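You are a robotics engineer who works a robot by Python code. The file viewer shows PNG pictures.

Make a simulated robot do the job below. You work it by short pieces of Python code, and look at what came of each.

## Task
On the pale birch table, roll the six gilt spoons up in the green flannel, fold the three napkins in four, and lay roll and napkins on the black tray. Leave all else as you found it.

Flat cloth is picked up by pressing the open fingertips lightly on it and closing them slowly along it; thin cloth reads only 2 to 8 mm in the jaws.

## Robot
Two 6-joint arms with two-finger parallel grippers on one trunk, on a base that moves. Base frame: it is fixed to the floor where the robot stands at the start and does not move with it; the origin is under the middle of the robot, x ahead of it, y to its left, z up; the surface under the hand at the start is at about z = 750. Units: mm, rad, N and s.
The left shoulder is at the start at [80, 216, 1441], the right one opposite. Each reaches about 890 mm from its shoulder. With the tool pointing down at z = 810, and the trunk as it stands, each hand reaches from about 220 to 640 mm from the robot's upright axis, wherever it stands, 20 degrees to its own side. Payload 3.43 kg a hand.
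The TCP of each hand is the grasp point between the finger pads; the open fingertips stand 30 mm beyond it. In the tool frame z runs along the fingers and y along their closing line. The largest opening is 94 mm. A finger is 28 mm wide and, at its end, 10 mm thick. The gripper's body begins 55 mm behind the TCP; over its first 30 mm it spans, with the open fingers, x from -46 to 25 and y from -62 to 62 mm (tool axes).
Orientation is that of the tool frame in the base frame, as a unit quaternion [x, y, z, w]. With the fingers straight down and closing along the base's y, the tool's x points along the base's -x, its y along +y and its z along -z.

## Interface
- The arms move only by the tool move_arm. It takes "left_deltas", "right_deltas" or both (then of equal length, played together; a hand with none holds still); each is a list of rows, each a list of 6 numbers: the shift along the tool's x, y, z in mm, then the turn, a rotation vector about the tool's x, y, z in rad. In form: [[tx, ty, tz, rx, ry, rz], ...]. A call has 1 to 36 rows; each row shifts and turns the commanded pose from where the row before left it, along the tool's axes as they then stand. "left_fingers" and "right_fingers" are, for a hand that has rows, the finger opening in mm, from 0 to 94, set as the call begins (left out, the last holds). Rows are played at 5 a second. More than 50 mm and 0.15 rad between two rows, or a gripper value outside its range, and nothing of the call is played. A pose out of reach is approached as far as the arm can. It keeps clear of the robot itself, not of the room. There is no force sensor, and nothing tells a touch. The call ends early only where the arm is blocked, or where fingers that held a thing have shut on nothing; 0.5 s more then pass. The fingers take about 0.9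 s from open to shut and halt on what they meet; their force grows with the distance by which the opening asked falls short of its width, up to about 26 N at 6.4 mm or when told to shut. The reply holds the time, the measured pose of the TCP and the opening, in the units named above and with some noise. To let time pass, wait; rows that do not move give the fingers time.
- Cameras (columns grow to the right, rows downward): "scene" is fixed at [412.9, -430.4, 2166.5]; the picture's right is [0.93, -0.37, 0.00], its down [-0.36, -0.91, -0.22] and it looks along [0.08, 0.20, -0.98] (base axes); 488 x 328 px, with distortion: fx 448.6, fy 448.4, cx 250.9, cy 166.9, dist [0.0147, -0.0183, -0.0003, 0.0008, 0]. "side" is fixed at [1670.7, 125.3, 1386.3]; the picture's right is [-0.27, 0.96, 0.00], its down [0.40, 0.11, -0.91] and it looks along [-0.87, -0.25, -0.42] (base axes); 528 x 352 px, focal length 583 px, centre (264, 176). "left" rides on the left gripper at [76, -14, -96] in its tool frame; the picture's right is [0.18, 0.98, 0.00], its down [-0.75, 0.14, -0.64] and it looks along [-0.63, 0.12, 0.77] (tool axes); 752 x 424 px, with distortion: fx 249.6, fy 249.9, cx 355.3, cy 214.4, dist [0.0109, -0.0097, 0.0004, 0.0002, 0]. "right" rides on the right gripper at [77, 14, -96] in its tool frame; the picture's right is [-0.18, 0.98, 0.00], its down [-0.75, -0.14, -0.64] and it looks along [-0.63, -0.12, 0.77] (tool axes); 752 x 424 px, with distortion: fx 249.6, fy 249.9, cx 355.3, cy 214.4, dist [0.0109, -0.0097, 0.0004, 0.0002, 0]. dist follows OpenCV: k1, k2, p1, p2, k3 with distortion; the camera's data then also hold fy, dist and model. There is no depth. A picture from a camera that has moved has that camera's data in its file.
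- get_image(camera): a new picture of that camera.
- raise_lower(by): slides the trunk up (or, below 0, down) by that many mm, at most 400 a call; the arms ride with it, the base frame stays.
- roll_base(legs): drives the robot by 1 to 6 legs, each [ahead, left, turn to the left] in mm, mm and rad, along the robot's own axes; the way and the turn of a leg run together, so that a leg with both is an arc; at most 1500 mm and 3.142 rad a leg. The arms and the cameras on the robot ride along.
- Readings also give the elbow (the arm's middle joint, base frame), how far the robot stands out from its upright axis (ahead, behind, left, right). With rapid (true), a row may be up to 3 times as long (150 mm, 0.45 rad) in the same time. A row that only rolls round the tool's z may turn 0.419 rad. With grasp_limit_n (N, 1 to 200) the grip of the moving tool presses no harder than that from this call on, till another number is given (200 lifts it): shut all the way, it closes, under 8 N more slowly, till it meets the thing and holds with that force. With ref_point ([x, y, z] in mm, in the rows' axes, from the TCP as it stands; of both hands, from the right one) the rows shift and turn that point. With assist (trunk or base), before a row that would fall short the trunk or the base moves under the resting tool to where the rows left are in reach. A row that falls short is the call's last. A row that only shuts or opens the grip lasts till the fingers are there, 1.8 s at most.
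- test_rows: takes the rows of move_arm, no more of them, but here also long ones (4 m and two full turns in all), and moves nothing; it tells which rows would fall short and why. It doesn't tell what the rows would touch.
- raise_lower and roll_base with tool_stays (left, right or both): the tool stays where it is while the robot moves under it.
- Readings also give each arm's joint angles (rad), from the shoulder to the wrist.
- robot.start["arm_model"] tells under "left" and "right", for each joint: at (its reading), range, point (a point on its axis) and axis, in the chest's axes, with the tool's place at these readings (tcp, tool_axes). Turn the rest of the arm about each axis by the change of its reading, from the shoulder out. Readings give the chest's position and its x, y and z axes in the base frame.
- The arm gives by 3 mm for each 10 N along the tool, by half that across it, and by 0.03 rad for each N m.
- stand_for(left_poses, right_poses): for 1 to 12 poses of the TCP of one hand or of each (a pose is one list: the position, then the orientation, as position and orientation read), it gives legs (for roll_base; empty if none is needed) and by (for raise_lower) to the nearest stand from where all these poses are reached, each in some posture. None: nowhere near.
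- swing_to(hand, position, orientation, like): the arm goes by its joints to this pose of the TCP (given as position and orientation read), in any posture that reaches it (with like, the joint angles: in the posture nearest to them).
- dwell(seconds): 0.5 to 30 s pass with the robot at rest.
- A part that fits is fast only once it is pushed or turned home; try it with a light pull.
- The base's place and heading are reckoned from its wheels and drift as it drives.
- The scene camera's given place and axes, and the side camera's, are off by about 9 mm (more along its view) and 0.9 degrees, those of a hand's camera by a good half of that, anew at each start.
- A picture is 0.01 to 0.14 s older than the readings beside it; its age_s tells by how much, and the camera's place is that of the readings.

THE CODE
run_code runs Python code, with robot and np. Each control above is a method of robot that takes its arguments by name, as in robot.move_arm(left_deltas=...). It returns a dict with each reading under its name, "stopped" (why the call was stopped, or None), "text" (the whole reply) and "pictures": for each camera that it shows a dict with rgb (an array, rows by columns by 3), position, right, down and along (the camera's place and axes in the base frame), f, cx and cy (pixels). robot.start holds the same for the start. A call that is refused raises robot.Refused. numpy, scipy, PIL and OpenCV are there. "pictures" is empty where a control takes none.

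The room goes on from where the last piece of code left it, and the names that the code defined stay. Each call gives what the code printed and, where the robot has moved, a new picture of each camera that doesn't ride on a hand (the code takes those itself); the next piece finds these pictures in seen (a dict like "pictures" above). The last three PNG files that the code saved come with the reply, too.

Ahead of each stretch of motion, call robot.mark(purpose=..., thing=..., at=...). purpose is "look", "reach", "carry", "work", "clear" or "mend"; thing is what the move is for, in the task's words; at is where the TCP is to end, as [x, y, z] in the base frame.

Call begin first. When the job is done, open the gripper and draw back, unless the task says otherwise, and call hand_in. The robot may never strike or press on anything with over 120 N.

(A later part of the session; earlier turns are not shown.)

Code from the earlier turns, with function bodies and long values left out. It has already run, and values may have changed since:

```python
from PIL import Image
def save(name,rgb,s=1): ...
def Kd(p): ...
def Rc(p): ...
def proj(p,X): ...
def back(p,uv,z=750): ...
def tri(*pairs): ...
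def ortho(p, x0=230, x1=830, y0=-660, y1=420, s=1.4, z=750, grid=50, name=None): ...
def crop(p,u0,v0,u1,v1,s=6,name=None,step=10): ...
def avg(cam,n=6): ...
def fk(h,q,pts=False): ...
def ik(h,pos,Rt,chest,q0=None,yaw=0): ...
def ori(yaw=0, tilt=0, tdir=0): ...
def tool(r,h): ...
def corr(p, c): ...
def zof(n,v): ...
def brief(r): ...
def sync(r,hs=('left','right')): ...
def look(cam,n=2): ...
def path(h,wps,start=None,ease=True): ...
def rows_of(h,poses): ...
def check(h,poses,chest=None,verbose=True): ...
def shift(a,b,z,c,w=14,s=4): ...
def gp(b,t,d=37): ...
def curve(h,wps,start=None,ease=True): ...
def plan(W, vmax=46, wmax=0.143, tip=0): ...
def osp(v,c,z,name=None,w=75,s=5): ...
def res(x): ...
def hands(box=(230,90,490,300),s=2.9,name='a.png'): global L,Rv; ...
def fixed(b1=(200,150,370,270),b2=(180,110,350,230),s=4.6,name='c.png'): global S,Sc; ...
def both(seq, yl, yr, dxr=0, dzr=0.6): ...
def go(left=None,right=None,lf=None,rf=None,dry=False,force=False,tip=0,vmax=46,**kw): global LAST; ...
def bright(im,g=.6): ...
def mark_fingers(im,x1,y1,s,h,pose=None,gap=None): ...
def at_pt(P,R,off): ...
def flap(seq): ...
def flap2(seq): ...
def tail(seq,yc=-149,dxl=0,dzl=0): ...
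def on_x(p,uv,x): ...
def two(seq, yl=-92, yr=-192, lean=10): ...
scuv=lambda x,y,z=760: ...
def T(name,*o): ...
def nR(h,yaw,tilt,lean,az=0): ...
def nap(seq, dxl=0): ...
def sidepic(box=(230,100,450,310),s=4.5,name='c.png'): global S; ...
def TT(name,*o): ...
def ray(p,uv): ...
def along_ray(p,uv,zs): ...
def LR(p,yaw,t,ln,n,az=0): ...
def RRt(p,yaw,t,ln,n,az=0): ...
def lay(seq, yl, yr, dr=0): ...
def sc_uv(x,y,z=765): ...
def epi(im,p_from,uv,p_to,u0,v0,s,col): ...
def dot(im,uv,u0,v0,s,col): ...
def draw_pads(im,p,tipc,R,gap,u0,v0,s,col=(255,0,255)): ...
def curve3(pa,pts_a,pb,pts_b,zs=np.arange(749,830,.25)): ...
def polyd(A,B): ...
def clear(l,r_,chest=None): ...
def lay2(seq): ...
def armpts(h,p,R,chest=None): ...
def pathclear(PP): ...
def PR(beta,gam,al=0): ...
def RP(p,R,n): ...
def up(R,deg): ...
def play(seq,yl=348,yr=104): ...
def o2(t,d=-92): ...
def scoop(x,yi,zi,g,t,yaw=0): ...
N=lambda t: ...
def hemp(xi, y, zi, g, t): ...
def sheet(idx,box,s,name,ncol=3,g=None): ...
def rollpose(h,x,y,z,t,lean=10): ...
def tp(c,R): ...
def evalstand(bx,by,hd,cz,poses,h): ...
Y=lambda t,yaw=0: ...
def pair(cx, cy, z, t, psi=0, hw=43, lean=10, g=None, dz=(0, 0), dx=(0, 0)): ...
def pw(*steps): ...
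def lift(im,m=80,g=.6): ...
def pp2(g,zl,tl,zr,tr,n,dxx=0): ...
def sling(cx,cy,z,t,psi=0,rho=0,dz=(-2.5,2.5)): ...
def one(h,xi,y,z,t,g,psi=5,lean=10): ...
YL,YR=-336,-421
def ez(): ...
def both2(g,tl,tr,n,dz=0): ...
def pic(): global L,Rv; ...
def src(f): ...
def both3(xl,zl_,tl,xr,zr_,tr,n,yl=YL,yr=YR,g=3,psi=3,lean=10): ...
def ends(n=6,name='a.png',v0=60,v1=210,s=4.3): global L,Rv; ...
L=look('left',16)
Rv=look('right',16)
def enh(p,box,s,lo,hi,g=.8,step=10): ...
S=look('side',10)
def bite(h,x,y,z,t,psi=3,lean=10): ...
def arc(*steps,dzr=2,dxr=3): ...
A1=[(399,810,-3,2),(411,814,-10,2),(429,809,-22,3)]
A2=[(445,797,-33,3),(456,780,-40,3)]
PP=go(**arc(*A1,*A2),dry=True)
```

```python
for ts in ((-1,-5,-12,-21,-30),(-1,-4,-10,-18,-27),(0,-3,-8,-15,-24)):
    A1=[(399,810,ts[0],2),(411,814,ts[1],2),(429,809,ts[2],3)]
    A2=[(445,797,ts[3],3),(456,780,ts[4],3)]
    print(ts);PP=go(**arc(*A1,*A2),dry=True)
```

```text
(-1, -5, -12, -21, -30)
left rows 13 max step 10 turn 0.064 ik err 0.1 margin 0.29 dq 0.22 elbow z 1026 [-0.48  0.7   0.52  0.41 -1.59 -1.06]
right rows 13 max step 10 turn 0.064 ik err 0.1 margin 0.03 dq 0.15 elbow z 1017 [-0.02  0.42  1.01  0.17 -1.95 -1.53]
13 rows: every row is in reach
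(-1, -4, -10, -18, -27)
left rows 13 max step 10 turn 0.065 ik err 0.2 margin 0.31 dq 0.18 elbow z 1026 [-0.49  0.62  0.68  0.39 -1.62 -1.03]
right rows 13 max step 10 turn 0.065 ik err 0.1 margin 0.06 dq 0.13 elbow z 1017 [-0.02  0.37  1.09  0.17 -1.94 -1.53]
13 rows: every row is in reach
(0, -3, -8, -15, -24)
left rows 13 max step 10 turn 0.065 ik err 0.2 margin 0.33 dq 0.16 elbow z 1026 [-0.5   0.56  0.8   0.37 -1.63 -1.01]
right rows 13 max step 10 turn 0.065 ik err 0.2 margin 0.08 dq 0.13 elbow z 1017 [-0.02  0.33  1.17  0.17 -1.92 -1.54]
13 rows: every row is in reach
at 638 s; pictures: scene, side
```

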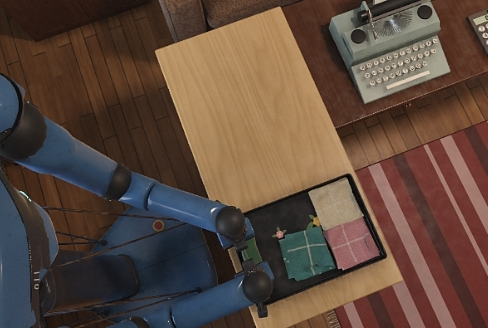

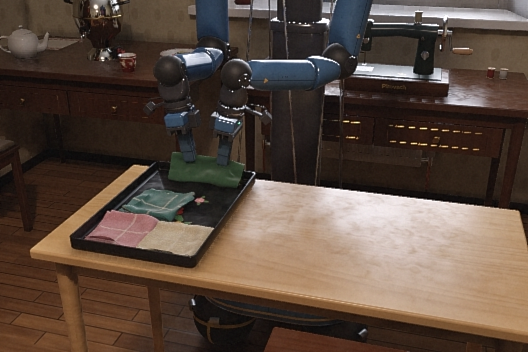

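```python
Lprev,Rprev=L,Rv
robot.mark(purpose="mend",thing="flannel roll (wind it tighter)",at=[435,-331,838])
A1=[(399,810,-1,2),(411,814,-4,2),(429,809,-10,4)]
r=go(**arc(*A1))
def ends2(n=8,v0=30,v1=190,bl=(280,455),br=(270,445),s=4.3,m=150):
    global L,Rv
    L=look('left',n);Rv=look('right',n)
    a=lift(crop(L,bl[0],v0,bl[1],v1,s,step=10),m,.5);b=lift(crop(Rv,br[0],v0,br[1],v1,s,step=10),m,.5)
    Image.fromarray(np.hstack([a,b])).save('a.png')
ends2()
Image.fromarray(np.vstack([enh(L,(290,40,435,115),8,8,70),enh(Rv,(290,50,435,125),8,8,70)])).save('b.png')
sidepic((140,130,260,210),10,'c.png')
```

```text
left rows 8 max step 7 turn 0.034 ik err 0.1 margin 0.31 dq 0.05 elbow z 1026 [-0.59  0.29  1.37  0.25 -1.69 -0.88]
right rows 8 max step 7 turn 0.034 ik err 0.1 margin 0.10 dq 0.05 elbow z 1017 [-0.02  0.09  1.65  0.18 -1.91 -1.54]
t=639.6 stop=None | l [432.7, -329.9, 838.5] gap 2.5 err [-1.2, 0.6, 0.4] 0.006 | r [436.7, -425.7, 840.1] gap 2.8 err [-0.7, 0.2, 0.0] 0.006
at 640 s; pictures: scene, side, a.png, b.png, c.png
```

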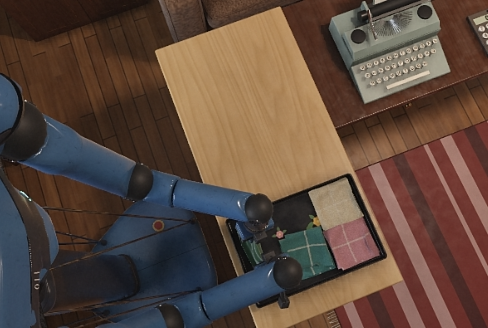

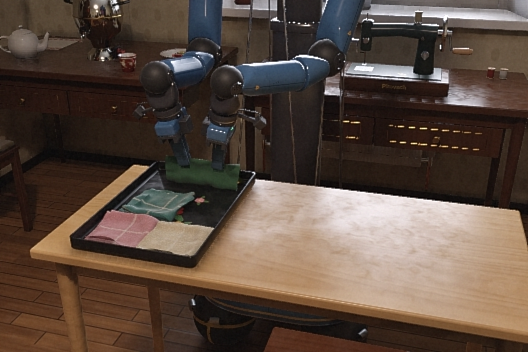

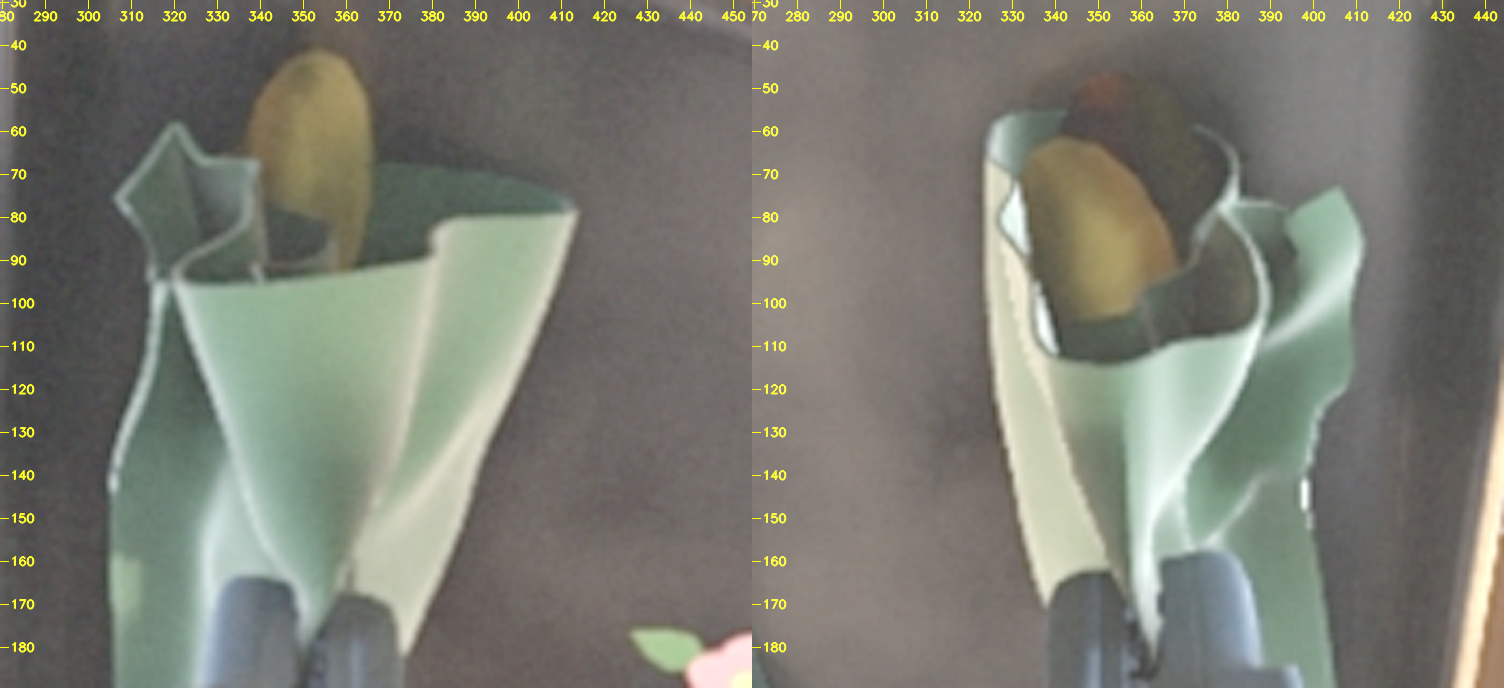

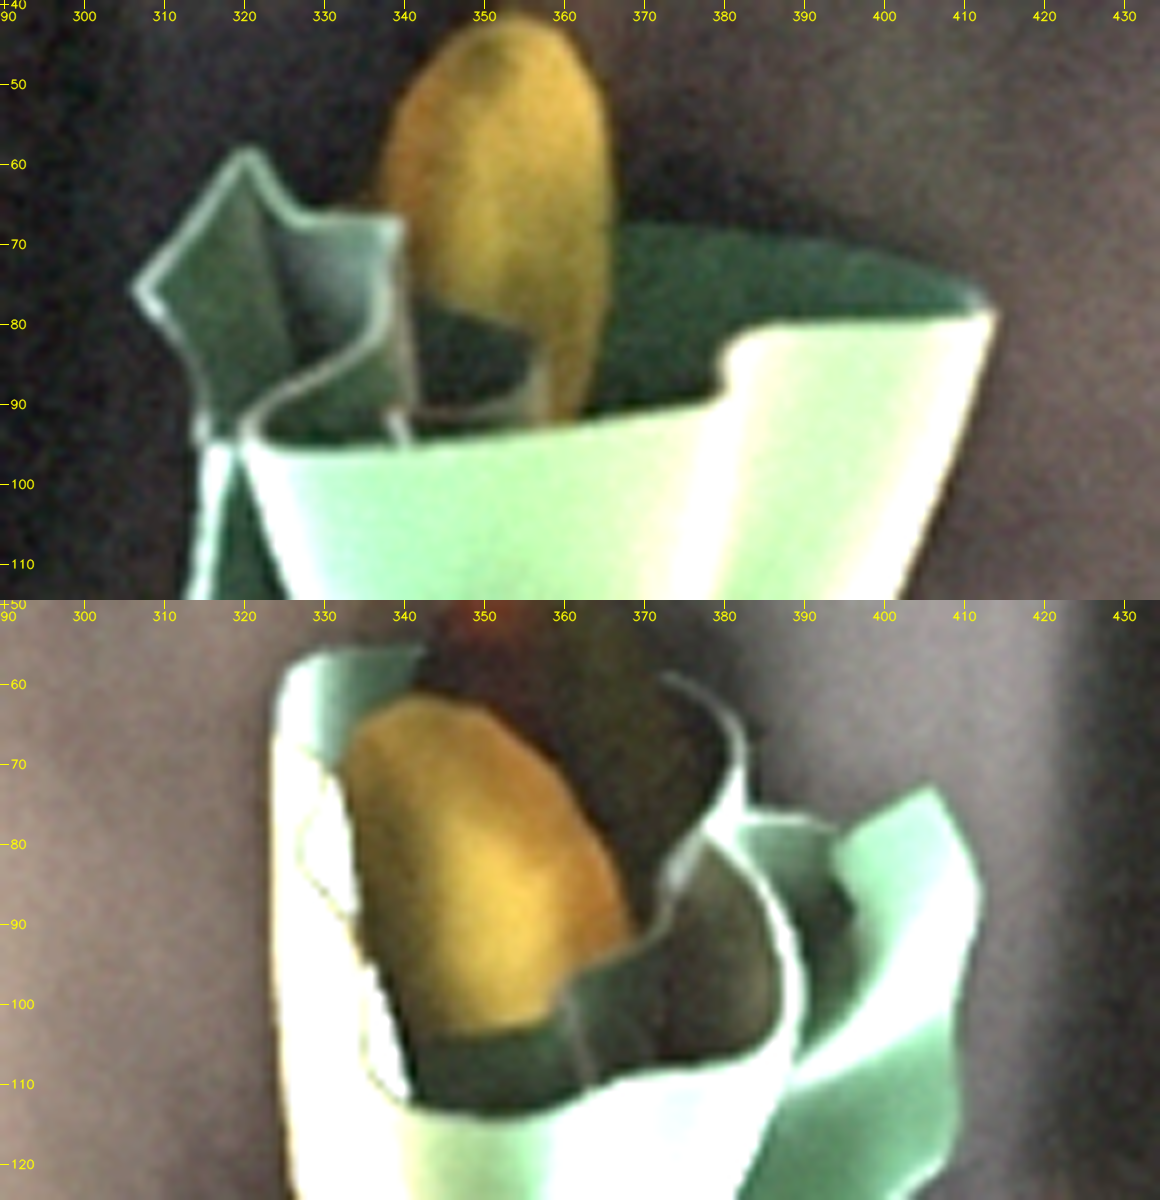

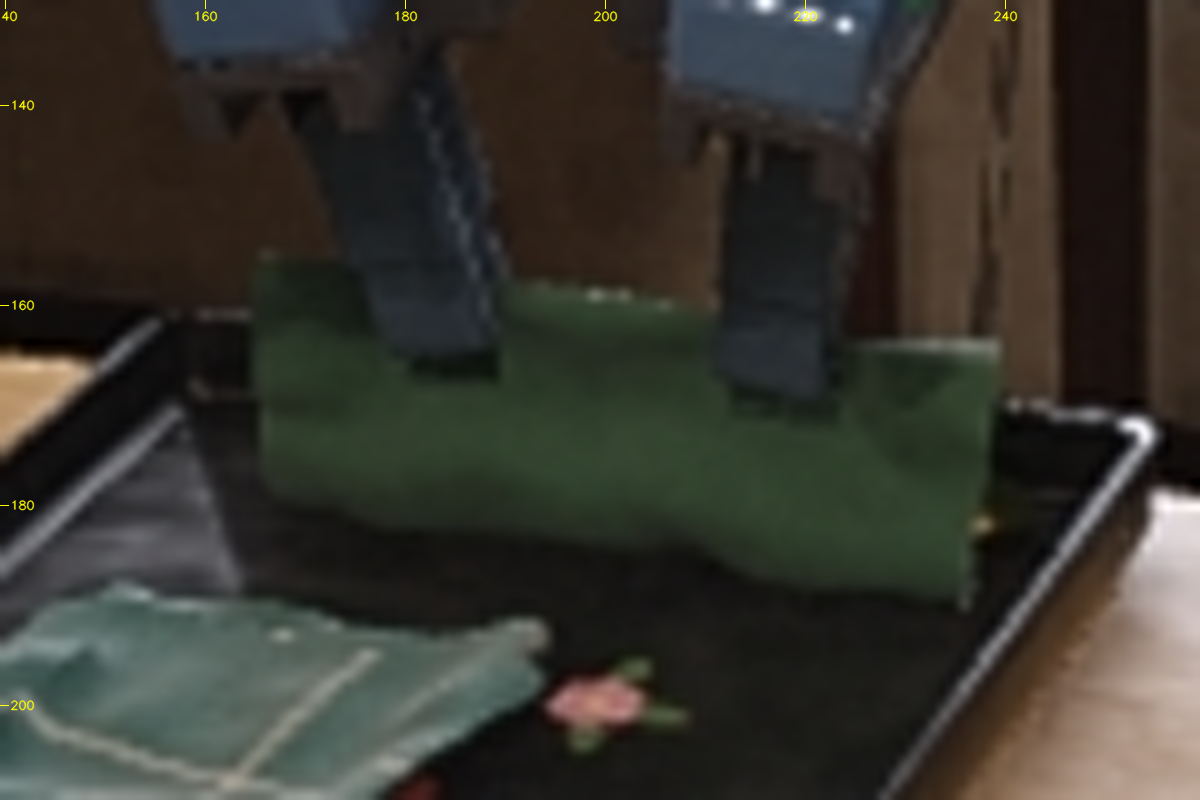

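```python
for nm,p,pts in (('R',Rv,[(324,60,762),(383,68,768),(355,46,762),(343,62,775),(378,78,785),(406,73,775),(402,140,775),(388,100,815)]),('L',L,[(354,42,764),(338,62,764),(366,62,764),(413,79,765),(380,68,757),(339,67,780),(320,58,772),(307,76,780),(321,93,805),(305,170,775),(356,82,780)])):
    for u,v,z in pts: print(nm,(u,v,z),np.round(back(p,(u,v),z),1))
print(tri((L,(413,79)),(S,(236,190))),tri((L,(321,93)),(S,(239.5,164))))
```

```text
R (324, 60, 762) [ 437.4 -469.4  762. ]
R (383, 68, 768) [ 404.9 -460.6  768. ]
R (355, 46, 762) [ 418.8 -472.8  762. ]
R (343, 62, 775) [ 428.4 -470.5  775. ]
R (378, 78, 785) [ 412.5 -462.6  785. ]
R (406, 73, 775) [ 393.4 -457.8  775. ]
R (402, 140, 775) [ 395.4 -414.2  775. ]
R (388, 100, 815) [ 415.9 -464.5  815. ]
L (354, 42, 764) [ 407.2 -275.2  764. ]
L (338, 62, 764) [ 400.4 -287.8  764. ]
L (366, 62, 764) [ 416.4 -282.6  764. ]
L (413, 79, 765) [ 445.5 -282.3  765. ]
L (380, 68, 757) [ 425.  -285.5  757. ]
L (339, 67, 780) [ 404.3 -284.1  780. ]
L (320, 58, 772) [ 391.4 -286.1  772. ]
L (307, 76, 780) [ 387.3 -294.4  780. ]
L (321, 93, 805) [ 402.4 -288.6  805. ]
L (305, 170, 775) [ 391.3 -368.6  775. ]
L (356, 82, 780) [ 415.2 -288.5  780. ]
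(array([ 445.92875687, -283.51573293,  759.56614604]), [array([ 0.3, -1.1]), array([-0.2, -0.1])]) (array([ 403.87368851, -285.91588006,  811.3885201 ]), [array([-0.2,  1.2]), array([0.2, 0.1])])
at 640 s; pictures: none, as the robot has not moved
```

```python
Lprev,Rprev=L,Rv
robot.mark(purpose="mend",thing="flannel roll (wind it tighter)",at=[474,-331,804])
r=go(**arc((447,797,-19,4),(460,779,-28,5)))
print(ez())
ends2(v0=60,v1=220,bl=(230,405),br=(310,485))
sidepic((140,135,260,215),10,'c.png')
```

```text
left rows 9 max step 9 turn 0.052 ik err 0.2 margin 0.31 dq 0.12 elbow z 1047 [-0.49  0.66  0.58  0.4  -1.59 -1.05]
right rows 9 max step 9 turn 0.052 ik err 0.1 margin 0.05 dq 0.09 elbow z 1024 [-0.02  0.4   1.04  0.17 -1.93 -1.53]
t=642.0 stop=None | l [472.7, -329.7, 806.2] gap 2.5 err [-0.9, 0.4, 1.1] 0.001 | r [476.8, -425.6, 807.3] gap 2.8 err [-0.3, -0.1, 0.2] 0.004
[np.float64(1.1), np.float64(0.2)]
at 642 s; pictures: scene, side, a.png, c.png
```

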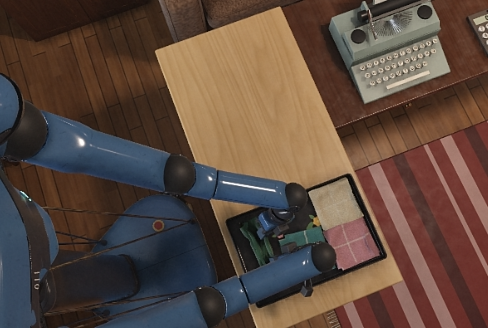

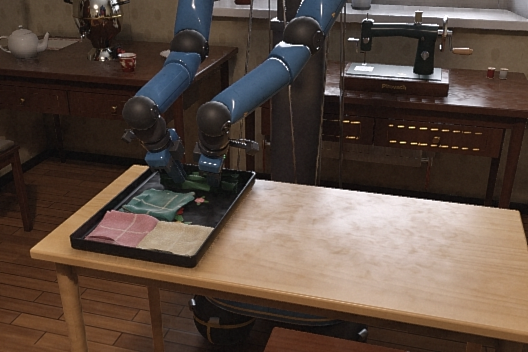

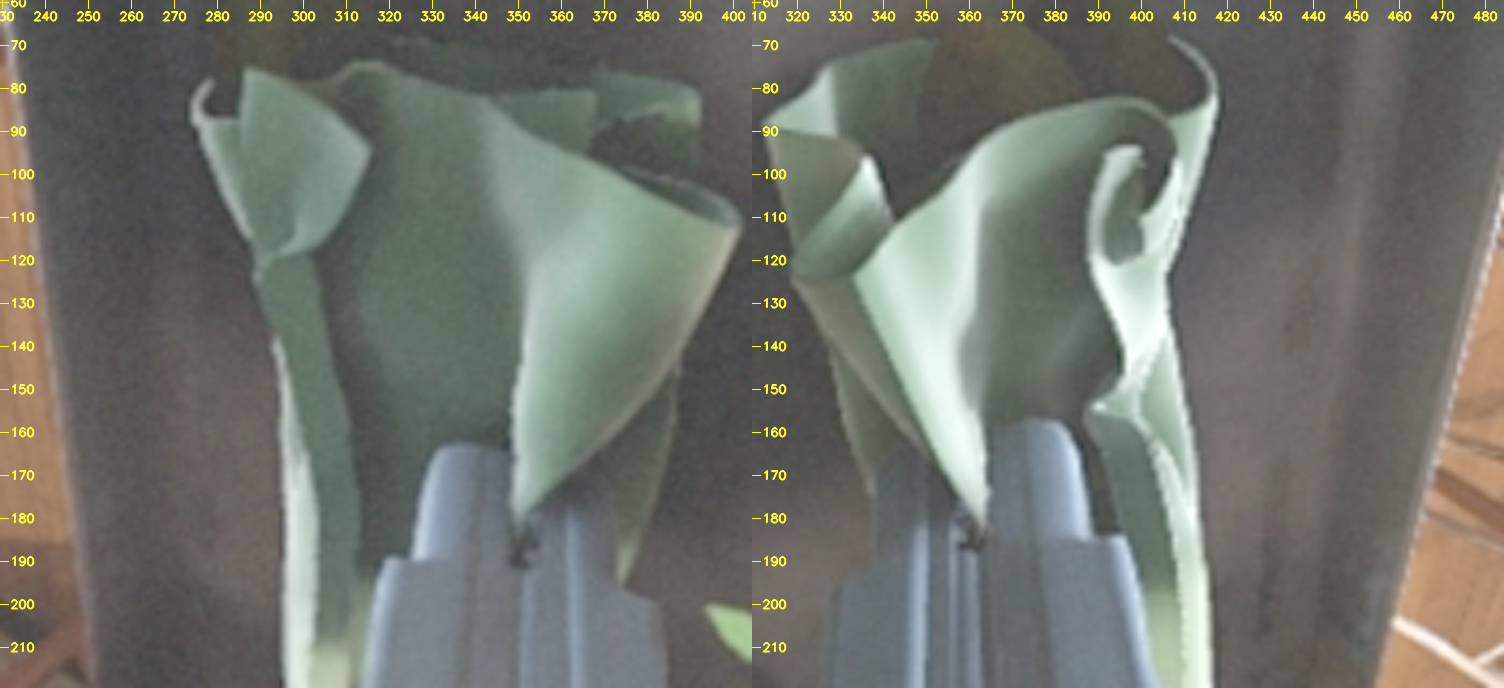

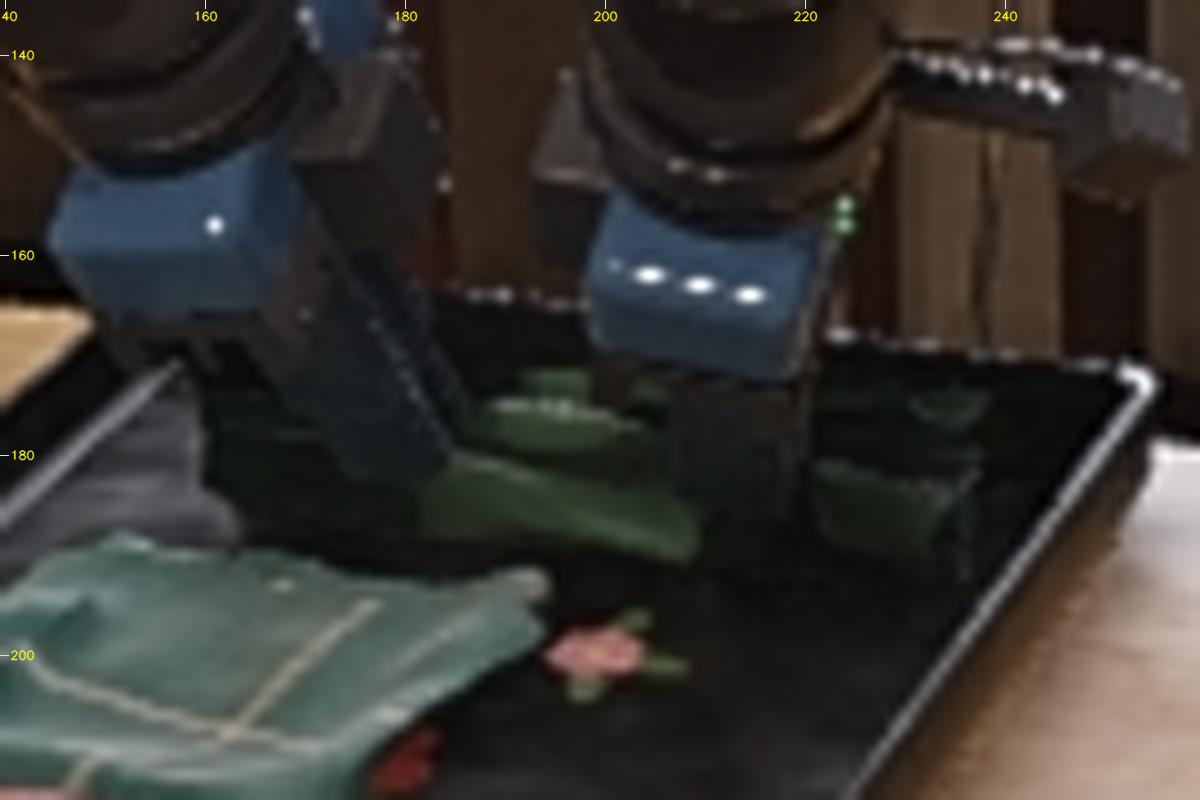

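```python
Lprev,Rprev=L,Rv
Image.fromarray(np.vstack([enh(L,(255,35,410,125),7,5,45),enh(Rv,(295,35,450,125),7,5,45)])).save('b.png')
robot.mark(purpose="clear",thing="flannel roll",at=[470,-331,850])
r=go(**arc((459,780,-28,3)),lf=20,rf=20,grasp_limit_n=200)
print(ez())
r=go(**arc((471,803,-24,2),(460,822,-8,3)))
ends2(v0=20,v1=200,bl=(240,415),br=(290,465),s=4.2)
sidepic((140,135,260,215),10,'c.png')
```

```text
t=643.2 stop=None | l [472.1, -329.4, 806.4] gap 20.5 err [-0.5, 0.7, 0.3] 0.001 | r [475.3, -425.2, 808.3] gap 19.8 err [-0.8, 0.3, 0.2] 0.004
[np.float64(0.3), np.float64(0.2)]
t=644.7 stop=None | l [463.0, -330.3, 851.3] gap 20.5 err [-0.8, 0.3, 0.0] 0.002 | r [467.0, -425.7, 853.4] gap 19.8 err [-0.4, 0.3, 0.1] 0.005
at 645 s; pictures: scene, side, b.png, a.png, c.png
```

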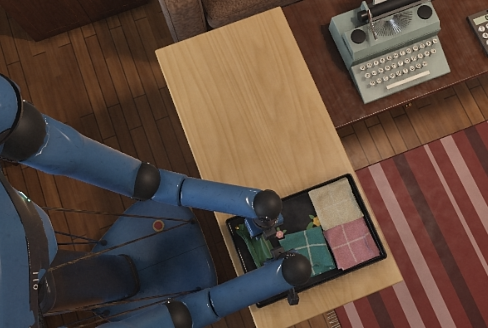

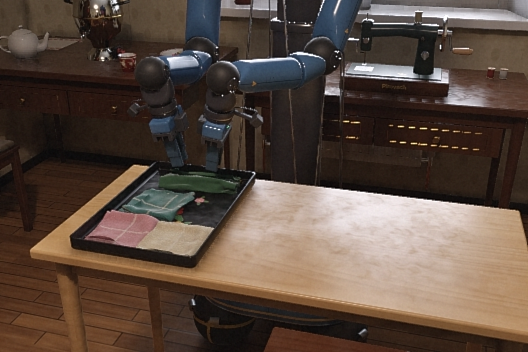

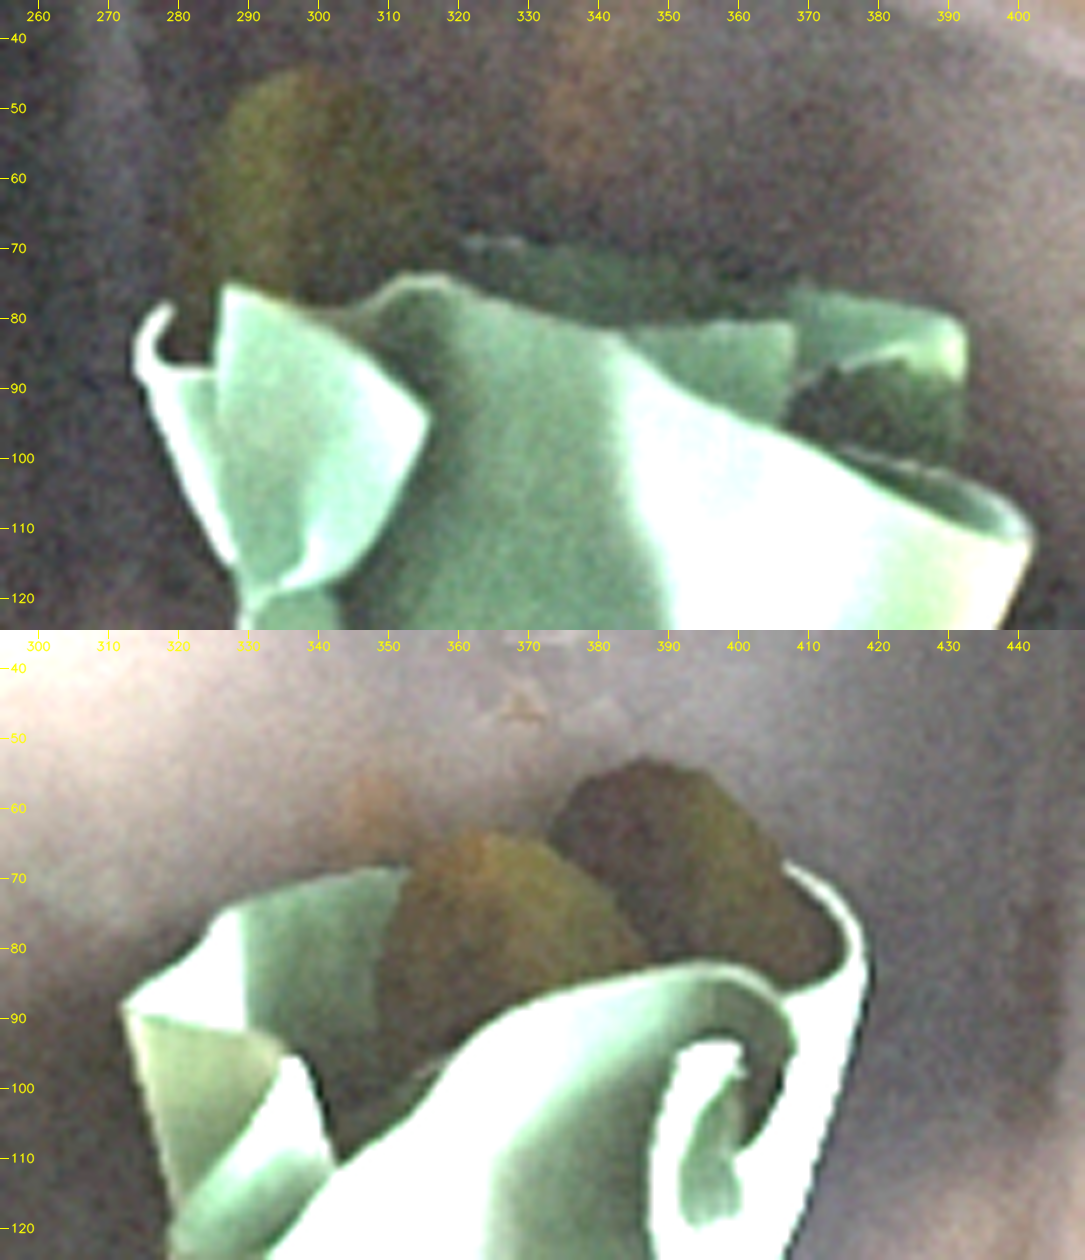

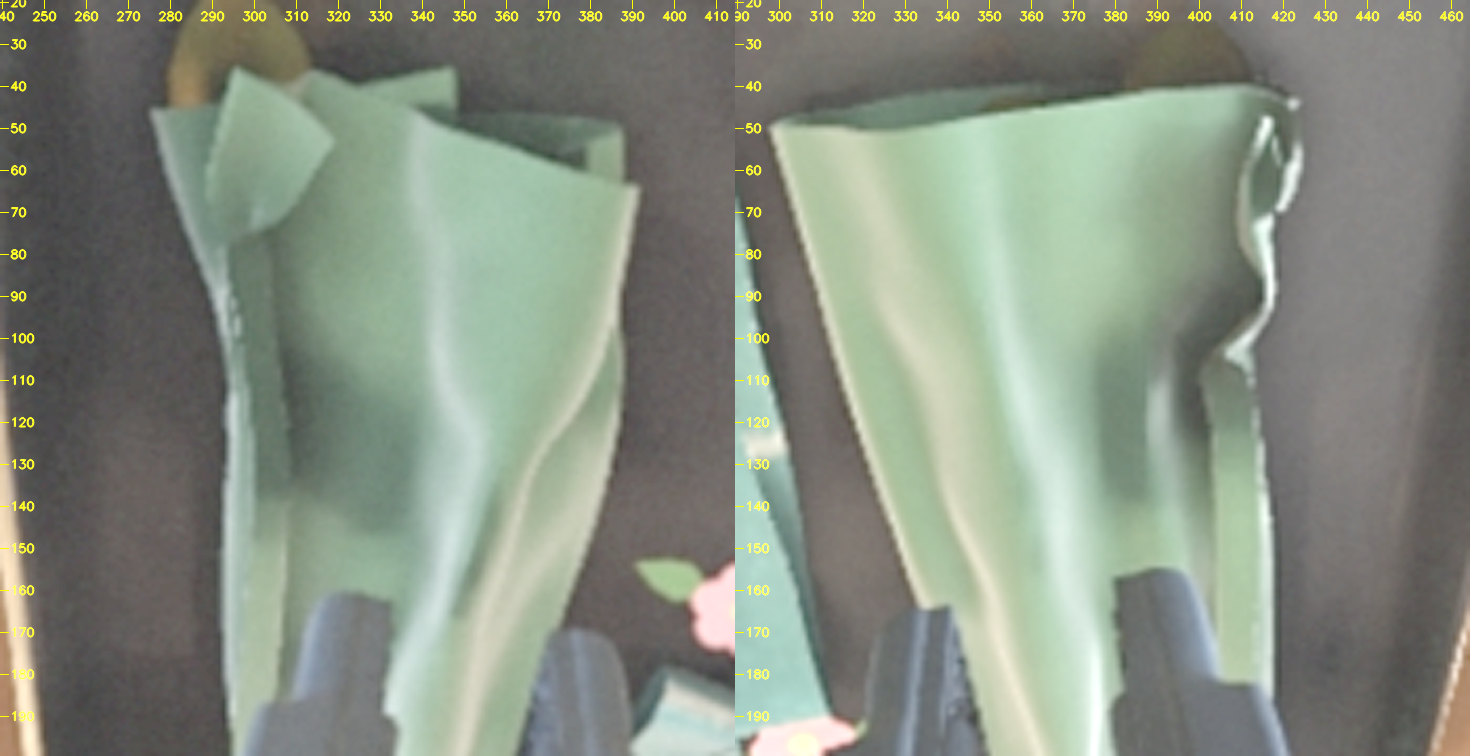

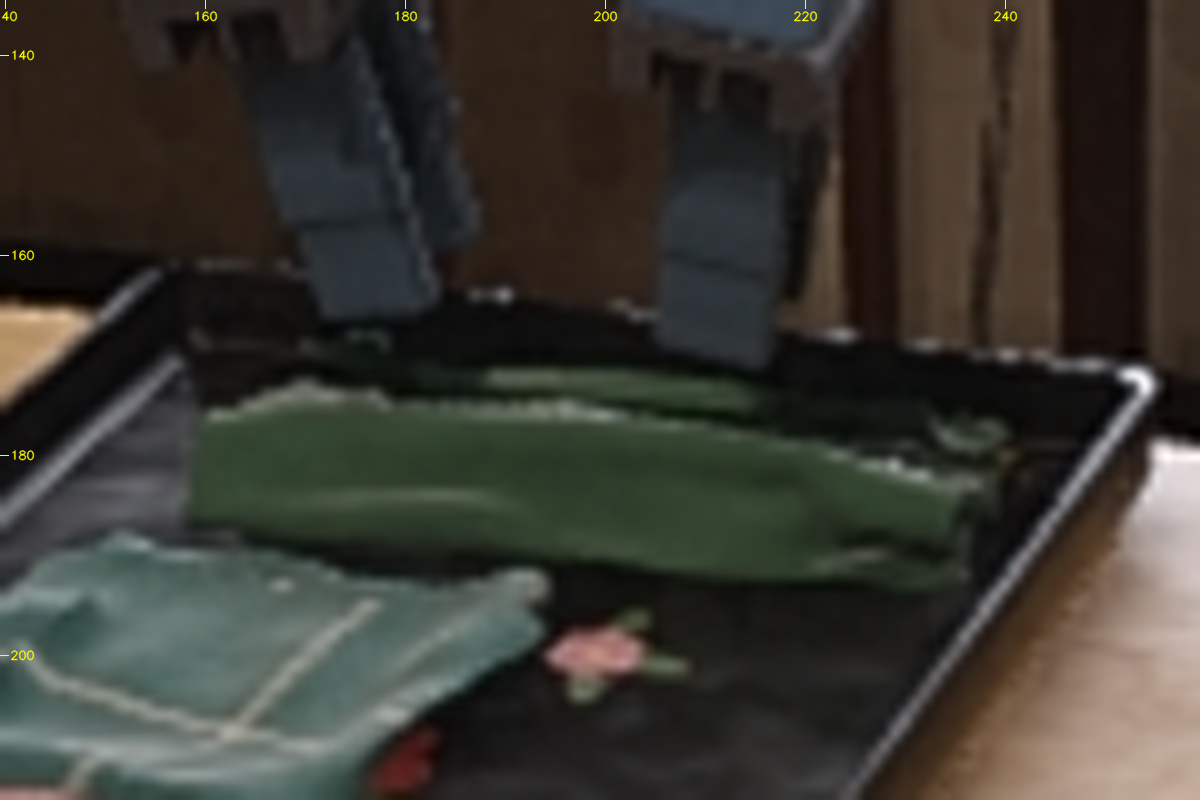

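```python
Sc=look('scene',10);S=look('side',10);L=look('left',10);Rv=look('right',10)
Image.fromarray(np.hstack([lift(crop(L,250,0,420,300,3.4,step=20),150,.5),lift(crop(Rv,280,0,450,300,3.4,step=20),150,.5)])).save('a.png')
Image.fromarray(np.hstack([lift(ortho(p,360,520,-500,-250,3,780,20),150,.5) for p in (L,Rv)])).save('b.png')
Image.fromarray(lift(crop(S,150,160,250,200,15,step=5),110,.5)).save('c.png')
for nm,a,b in (('Lcorner',(Lprev,(315.5,94)),(L,(319,53))),('Lfoldend',(Lprev,(287,75.5)),(L,(295,35.5))),('Lnear',(Lprev,(274,86)),(L,(275.5,46))),('Lkink',(Lprev,(291,121)),(L,(294,77))),('Lbowl',(Lprev,(298,44)),(L,(298,16))),('Rkink',(Rprev,(388,154)),(Rv,(405,103))),('Rcorner',(Rprev,(397,94)),(Rv,(416,48)))):
    X,e=tri(a,b);print(nm,np.round(X,1),e)
```

```text
Lcorner [ 422.9 -291.7  774.3] [array([-1.9, -9.9]), array([2.6, 9. ])]
Lfoldend [ 410.8 -284.6  783.2] [array([ -2.7, -11.8]), array([ 3.3, 11. ])]
Lnear [ 399.6 -294.6  780.7] [array([ -3.6, -12.5]), array([ 4.5, 11.8])]
Lkink [ 412.7 -307.6  782.6] [array([ -4. , -12.3]), array([ 5.1, 11.3])]
Lbowl [ 405.4 -277.7  767. ] [array([-0.7, -6.2]), array([1.1, 5.8])]
Rkink [ 423.6 -417.3  757.3] [array([  6.8, -13.3]), array([-8.5, 11.6])]
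Rcorner [ 410.2 -449.4  746.4] [array([  4.1, -12.8]), array([-5.5, 12. ])]
at 645 s; pictures: a.png, b.png, c.png
```

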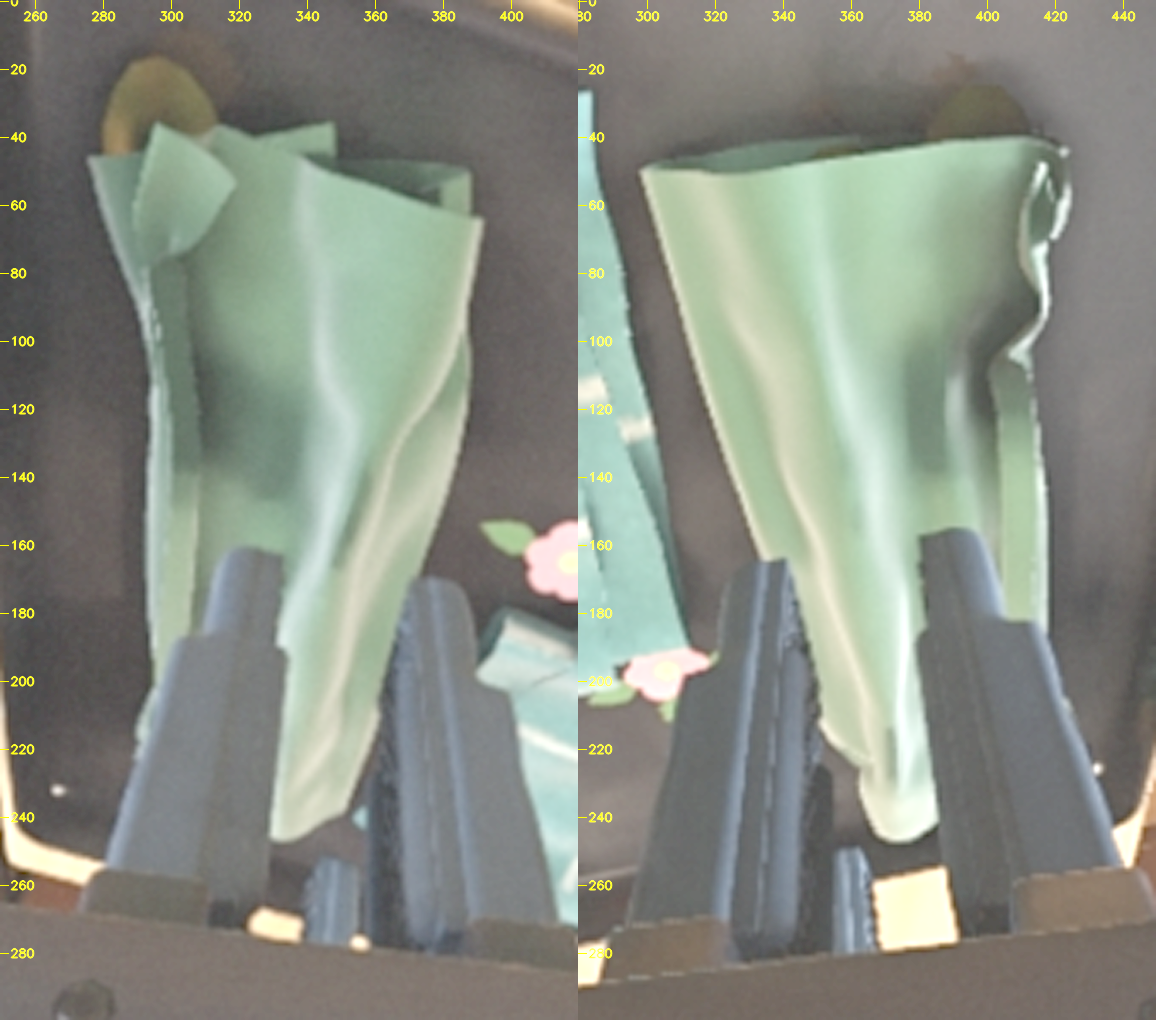

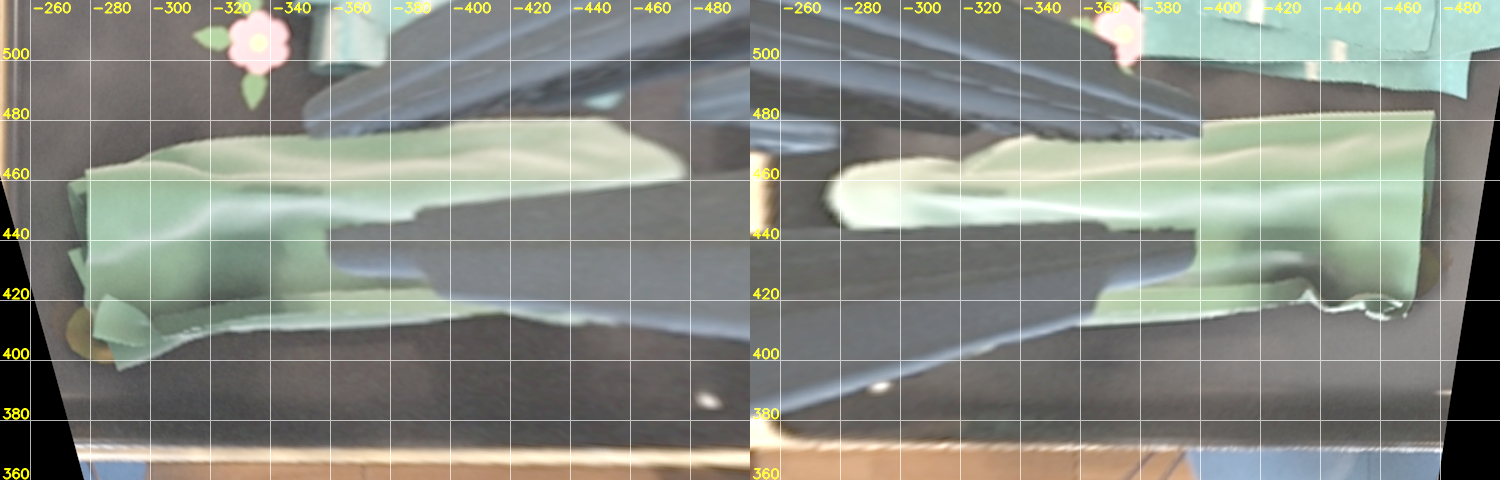

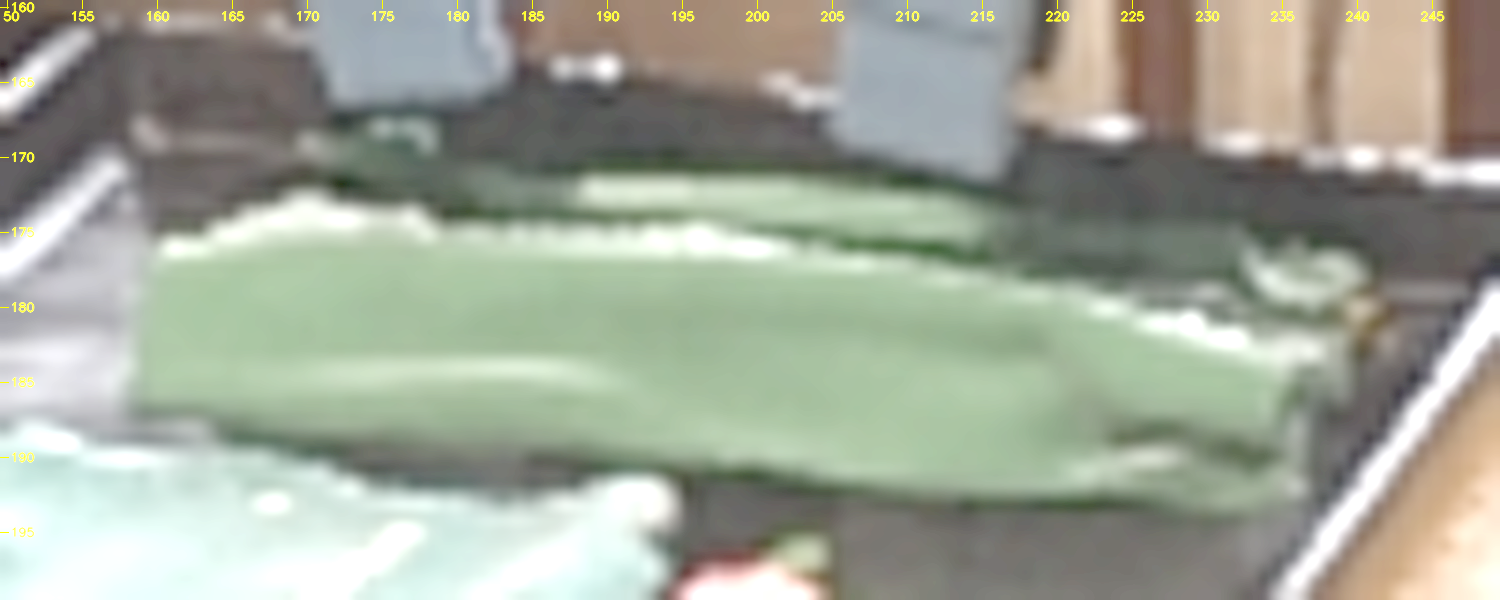

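```python
print(Lprev['position'],L['position'],Rprev['position'],Rv['position'])
for z in (757,765,775,785):
    print(z,'bowlL',np.round(back(Lprev,(298,44),z),1),np.round(back(L,(296,16),z),1),'bowlR',np.round(back(Rprev,(387,53),z),1),np.round(back(Rv,(399,24),z),1))
for z in (765,775,785,795):
    print(z,'Lfoldend',np.round(back(Lprev,(287,75.5),z),1),np.round(back(L,(295,35.5),z),1),'Rkink',np.round(back(Rprev,(388,154),z),1),np.round(back(Rv,(405,103),z),1))
Image.fromarray(np.vstack([np.hstack([lift(ortho(p,360,520,-520,-240,2.6,z,20),150,.45) for p in ps]) for ps,z in (((Lprev,Rprev),765),((L,Rv),765))])).save('b.png')
```

```text
[ 497.41482947 -227.12789258  887.61483206] [ 457.62515037 -229.18555     937.91266882] [ 511.44119493 -516.2573423   883.60181282] [ 473.95016675 -517.73327534  935.27979778]
757 bowlL [ 398.4 -284.7  757. ] [ 400.2 -278.2  757. ] bowlR [ 427.1 -471.6  757. ] [ 421.6 -474.3  757. ]
765 bowlL [ 404.5 -281.2  765. ] [ 402.8 -276.1  765. ] bowlR [ 432.5 -474.4  765. ] [ 424.  -476.3  765. ]
775 bowlL [ 412.1 -276.8  775. ] [ 405.9 -273.4  775. ] bowlR [ 439.1 -478.   775. ] [ 426.9 -478.7  775. ]
785 bowlL [ 419.7 -272.4  785. ] [ 409.1 -270.7  785. ] bowlR [ 445.8 -481.5  785. ] [ 429.8 -481.1  785. ]
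765 Lfoldend [ 397.8 -300.3  765. ] [ 402.8 -285.9  765. ] Rkink [ 434.7 -415.6  765. ] [ 419.5 -429.   765. ]
775 Lfoldend [ 405.9 -294.3  775. ] [ 406.  -282.6  775. ] Rkink [ 441.1 -424.1  775. ] [ 422.7 -434.2  775. ]
785 Lfoldend [ 414.1 -288.4  785. ] [ 409.1 -279.3  785. ] Rkink [ 447.6 -432.6  785. ] [ 425.9 -439.4  785. ]
795 Lfoldend [ 422.2 -282.4  795. ] [ 412.3 -276.   795. ] Rkink [ 454.1 -441.1  795. ] [ 429.1 -444.7  795. ]
at 645 s; pictures: b.png
```

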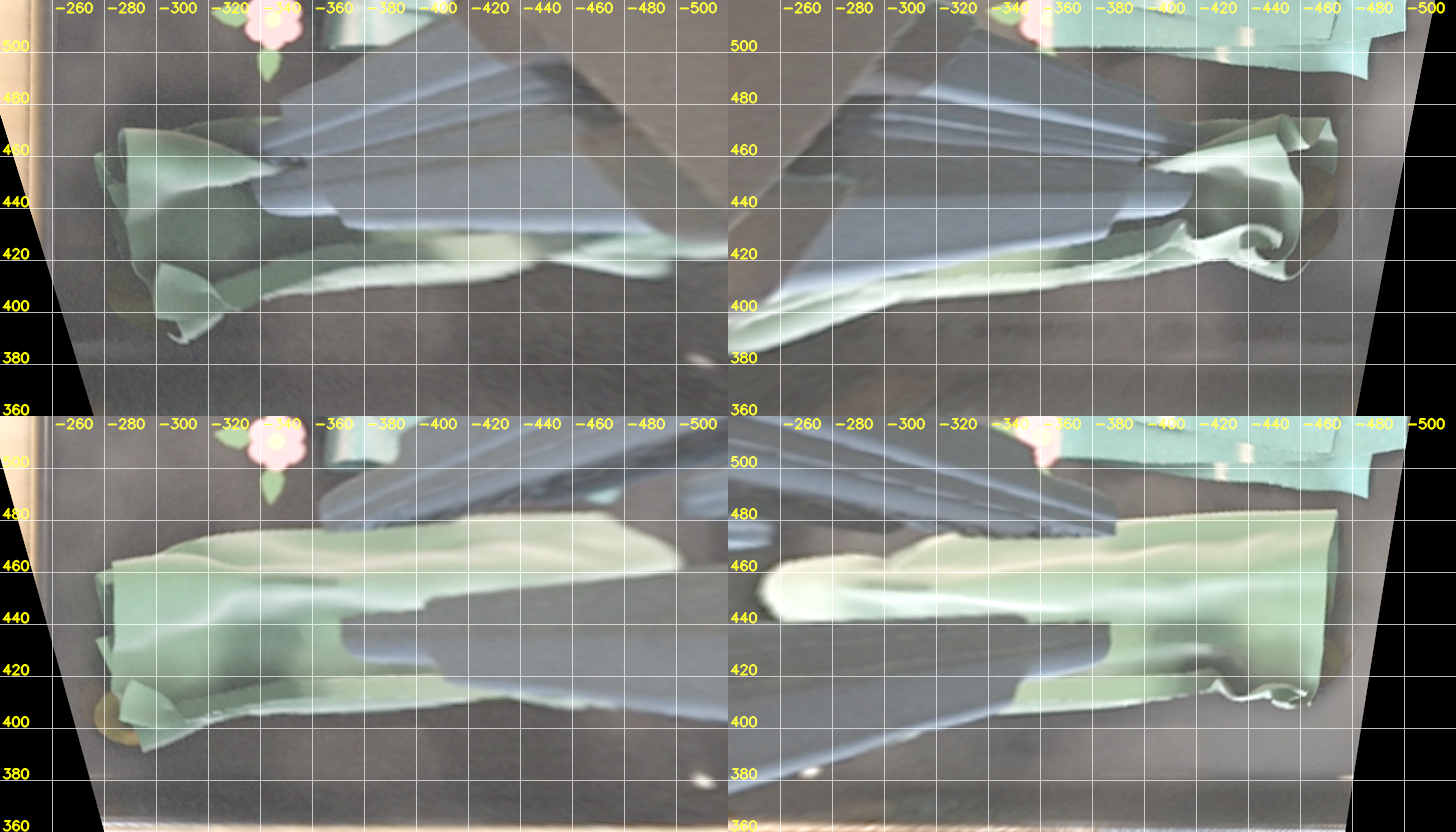

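```python
def scan(p,uv,zs=(765,770,775,780,785,790,795,800)):
    out=[]
    for z in zs:
        X=back(p,uv,z);out.append('z%d x%.0f y%.0f S(%.1f,%.1f)'%(z,X[0],X[1],*proj(S,X)))
    print(uv,' | '.join(out))
for uv in ((308,140),(297,140),(293,140),(307,110),(297,110),(305,180),(352,130),(385,120)): scan(L,uv)
print()
for uv in ((403,150),(414,150),(418,160),(403,115),(412,115),(368,150),(325,130)): scan(Rv,uv)
Image.fromarray(np.hstack([enh(L,(270,25,400,205),5,10,120,.6),enh(Rv,(300,25,440,205),5,10,120,.6)])).save('a.png')
Image.fromarray(enh(S,(160,162,245,196),18,0,90,.5,step=5)).save('c.png')
```

```text
(308, 140) z765 x418 y-356 S(212.1,180.0) | z770 x419 y-352 S(213.2,178.6) | z775 x420 y-349 S(214.4,177.1) | z780 x422 y-345 S(215.5,175.7) | z785 x423 y-341 S(216.6,174.2) | z790 x424 y-338 S(217.8,172.8) | z795 x425 y-334 S(219.0,171.3) | z800 x426 y-330 S(220.1,169.8)
(297, 140) z765 x409 y-359 S(212.1,178.4) | z770 x410 y-355 S(213.2,177.0) | z775 x412 y-352 S(214.3,175.6) | z780 x413 y-348 S(215.5,174.2) | z785 x415 y-344 S(216.6,172.8) | z790 x416 y-340 S(217.8,171.4) | z795 x417 y-337 S(218.9,170.0) | z800 x419 y-333 S(220.1,168.5)
(293, 140) z765 x406 y-360 S(212.1,177.8) | z770 x407 y-357 S(213.2,176.5) | z775 x409 y-353 S(214.3,175.1) | z780 x410 y-349 S(215.5,173.7) | z785 x412 y-345 S(216.6,172.3) | z790 x413 y-341 S(217.8,170.9) | z795 x415 y-338 S(218.9,169.5) | z800 x416 y-334 S(220.1,168.1)
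(307, 110) z765 x415 y-330 S(222.0,180.6) | z770 x416 y-328 S(222.9,179.2) | z775 x417 y-325 S(223.7,177.7) | z780 x418 y-322 S(224.6,176.2) | z785 x420 y-319 S(225.5,174.8) | z790 x421 y-316 S(226.4,173.3) | z795 x422 y-313 S(227.3,171.8) | z800 x423 y-310 S(228.2,170.3)
(297, 110) z765 x407 y-333 S(222.0,179.3) | z770 x409 y-330 S(222.9,177.9) | z775 x410 y-327 S(223.7,176.5) | z780 x412 y-324 S(224.6,175.0) | z785 x413 y-321 S(225.5,173.6) | z790 x415 y-318 S(226.4,172.2) | z795 x416 y-315 S(227.3,170.7) | z800 x417 y-312 S(228.2,169.2)
(305, 180) z765 x420 y-401 S(195.3,178.3) | z770 x421 y-396 S(196.8,176.9) | z775 x422 y-391 S(198.4,175.5) | z780 x423 y-386 S(200.0,174.1) | z785 x424 y-381 S(201.6,172.7) | z790 x425 y-376 S(203.1,171.3) | z795 x426 y-371 S(204.8,169.9) | z800 x427 y-366 S(206.4,168.4)
(352, 130) z765 x451 y-335 S(215.6,186.4) | z770 x451 y-332 S(216.6,184.7) | z775 x451 y-328 S(217.7,183.1) | z780 x451 y-325 S(218.8,181.4) | z785 x452 y-322 S(219.9,179.8) | z790 x452 y-319 S(220.9,178.1) | z795 x452 y-316 S(222.0,176.4) | z800 x452 y-313 S(223.1,174.7)
(385, 120) z765 x472 y-319 S(218.8,190.7) | z770 x472 y-316 S(219.8,189.0) | z775 x471 y-313 S(220.8,187.2) | z780 x471 y-311 S(221.8,185.4) | z785 x470 y-308 S(222.8,183.6) | z790 x470 y-306 S(223.8,181.8) | z795 x470 y-303 S(224.8,179.9) | z800 x469 y-301 S(225.8,178.1)

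(403, 150) z765 x420 y-389 S(199.5,178.9) | z770 x422 y-393 S(197.8,177.2) | z775 x424 y-397 S(196.1,175.5) | z780 x425 y-400 S(194.4,173.8) | z785 x427 y-404 S(192.7,172.1) | z790 x428 y-408 S(191.0,170.4) | z795 x430 y-412 S(189.2,168.7) | z800 x431 y-416 S(187.5,166.9)
(414, 150) z765 x411 y-387 S(201.8,177.5) | z770 x413 y-390 S(200.0,175.9) | z775 x415 y-394 S(198.3,174.2) | z780 x416 y-398 S(196.5,172.5) | z785 x418 y-402 S(194.7,170.9) | z790 x420 y-406 S(192.9,169.2) | z795 x422 y-410 S(191.2,167.5) | z800 x424 y-414 S(189.4,165.8)
(418, 160) z765 x407 y-375 S(206.6,177.4) | z770 x409 y-379 S(204.7,175.7) | z775 x411 y-383 S(202.8,174.1) | z780 x413 y-388 S(200.9,172.4) | z785 x415 y-392 S(199.0,170.8) | z790 x417 y-396 S(197.1,169.1) | z795 x419 y-400 S(195.2,167.4) | z800 x421 y-404 S(193.2,165.7)
(403, 115) z765 x421 y-420 S(188.1,177.6) | z770 x422 y-423 S(186.7,176.0) | z775 x424 y-426 S(185.4,174.3) | z780 x426 y-429 S(184.0,172.6) | z785 x427 y-432 S(182.6,171.0) | z790 x429 y-435 S(181.2,169.3) | z795 x430 y-437 S(179.8,167.6) | z800 x432 y-440 S(178.4,165.9)
(412, 115) z765 x414 y-419 S(189.7,176.6) | z770 x416 y-422 S(188.3,175.0) | z775 x417 y-424 S(186.9,173.3) | z780 x419 y-427 S(185.4,171.7) | z785 x421 y-430 S(184.0,170.1) | z790 x423 y-433 S(182.6,168.4) | z795 x425 y-436 S(181.1,166.8) | z800 x426 y-439 S(179.7,165.1)
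(368, 150) z765 x450 y-397 S(192.5,183.3) | z770 x451 y-400 S(191.0,181.5) | z775 x451 y-404 S(189.4,179.6) | z780 x452 y-407 S(187.9,177.8) | z785 x453 y-411 S(186.3,175.9) | z790 x453 y-414 S(184.8,174.1) | z795 x454 y-418 S(183.2,172.2) | z800 x455 y-421 S(181.7,170.3)
(325, 130) z765 x480 y-422 S(178.4,187.2) | z770 x480 y-425 S(177.3,185.2) | z775 x480 y-427 S(176.1,183.2) | z780 x479 y-430 S(175.0,181.2) | z785 x479 y-433 S(173.8,179.2) | z790 x479 y-436 S(172.7,177.2) | z795 x479 y-439 S(171.5,175.2) | z800 x479 y-441 S(170.3,173.2)
at 645 s; pictures: a.png, c.png
```

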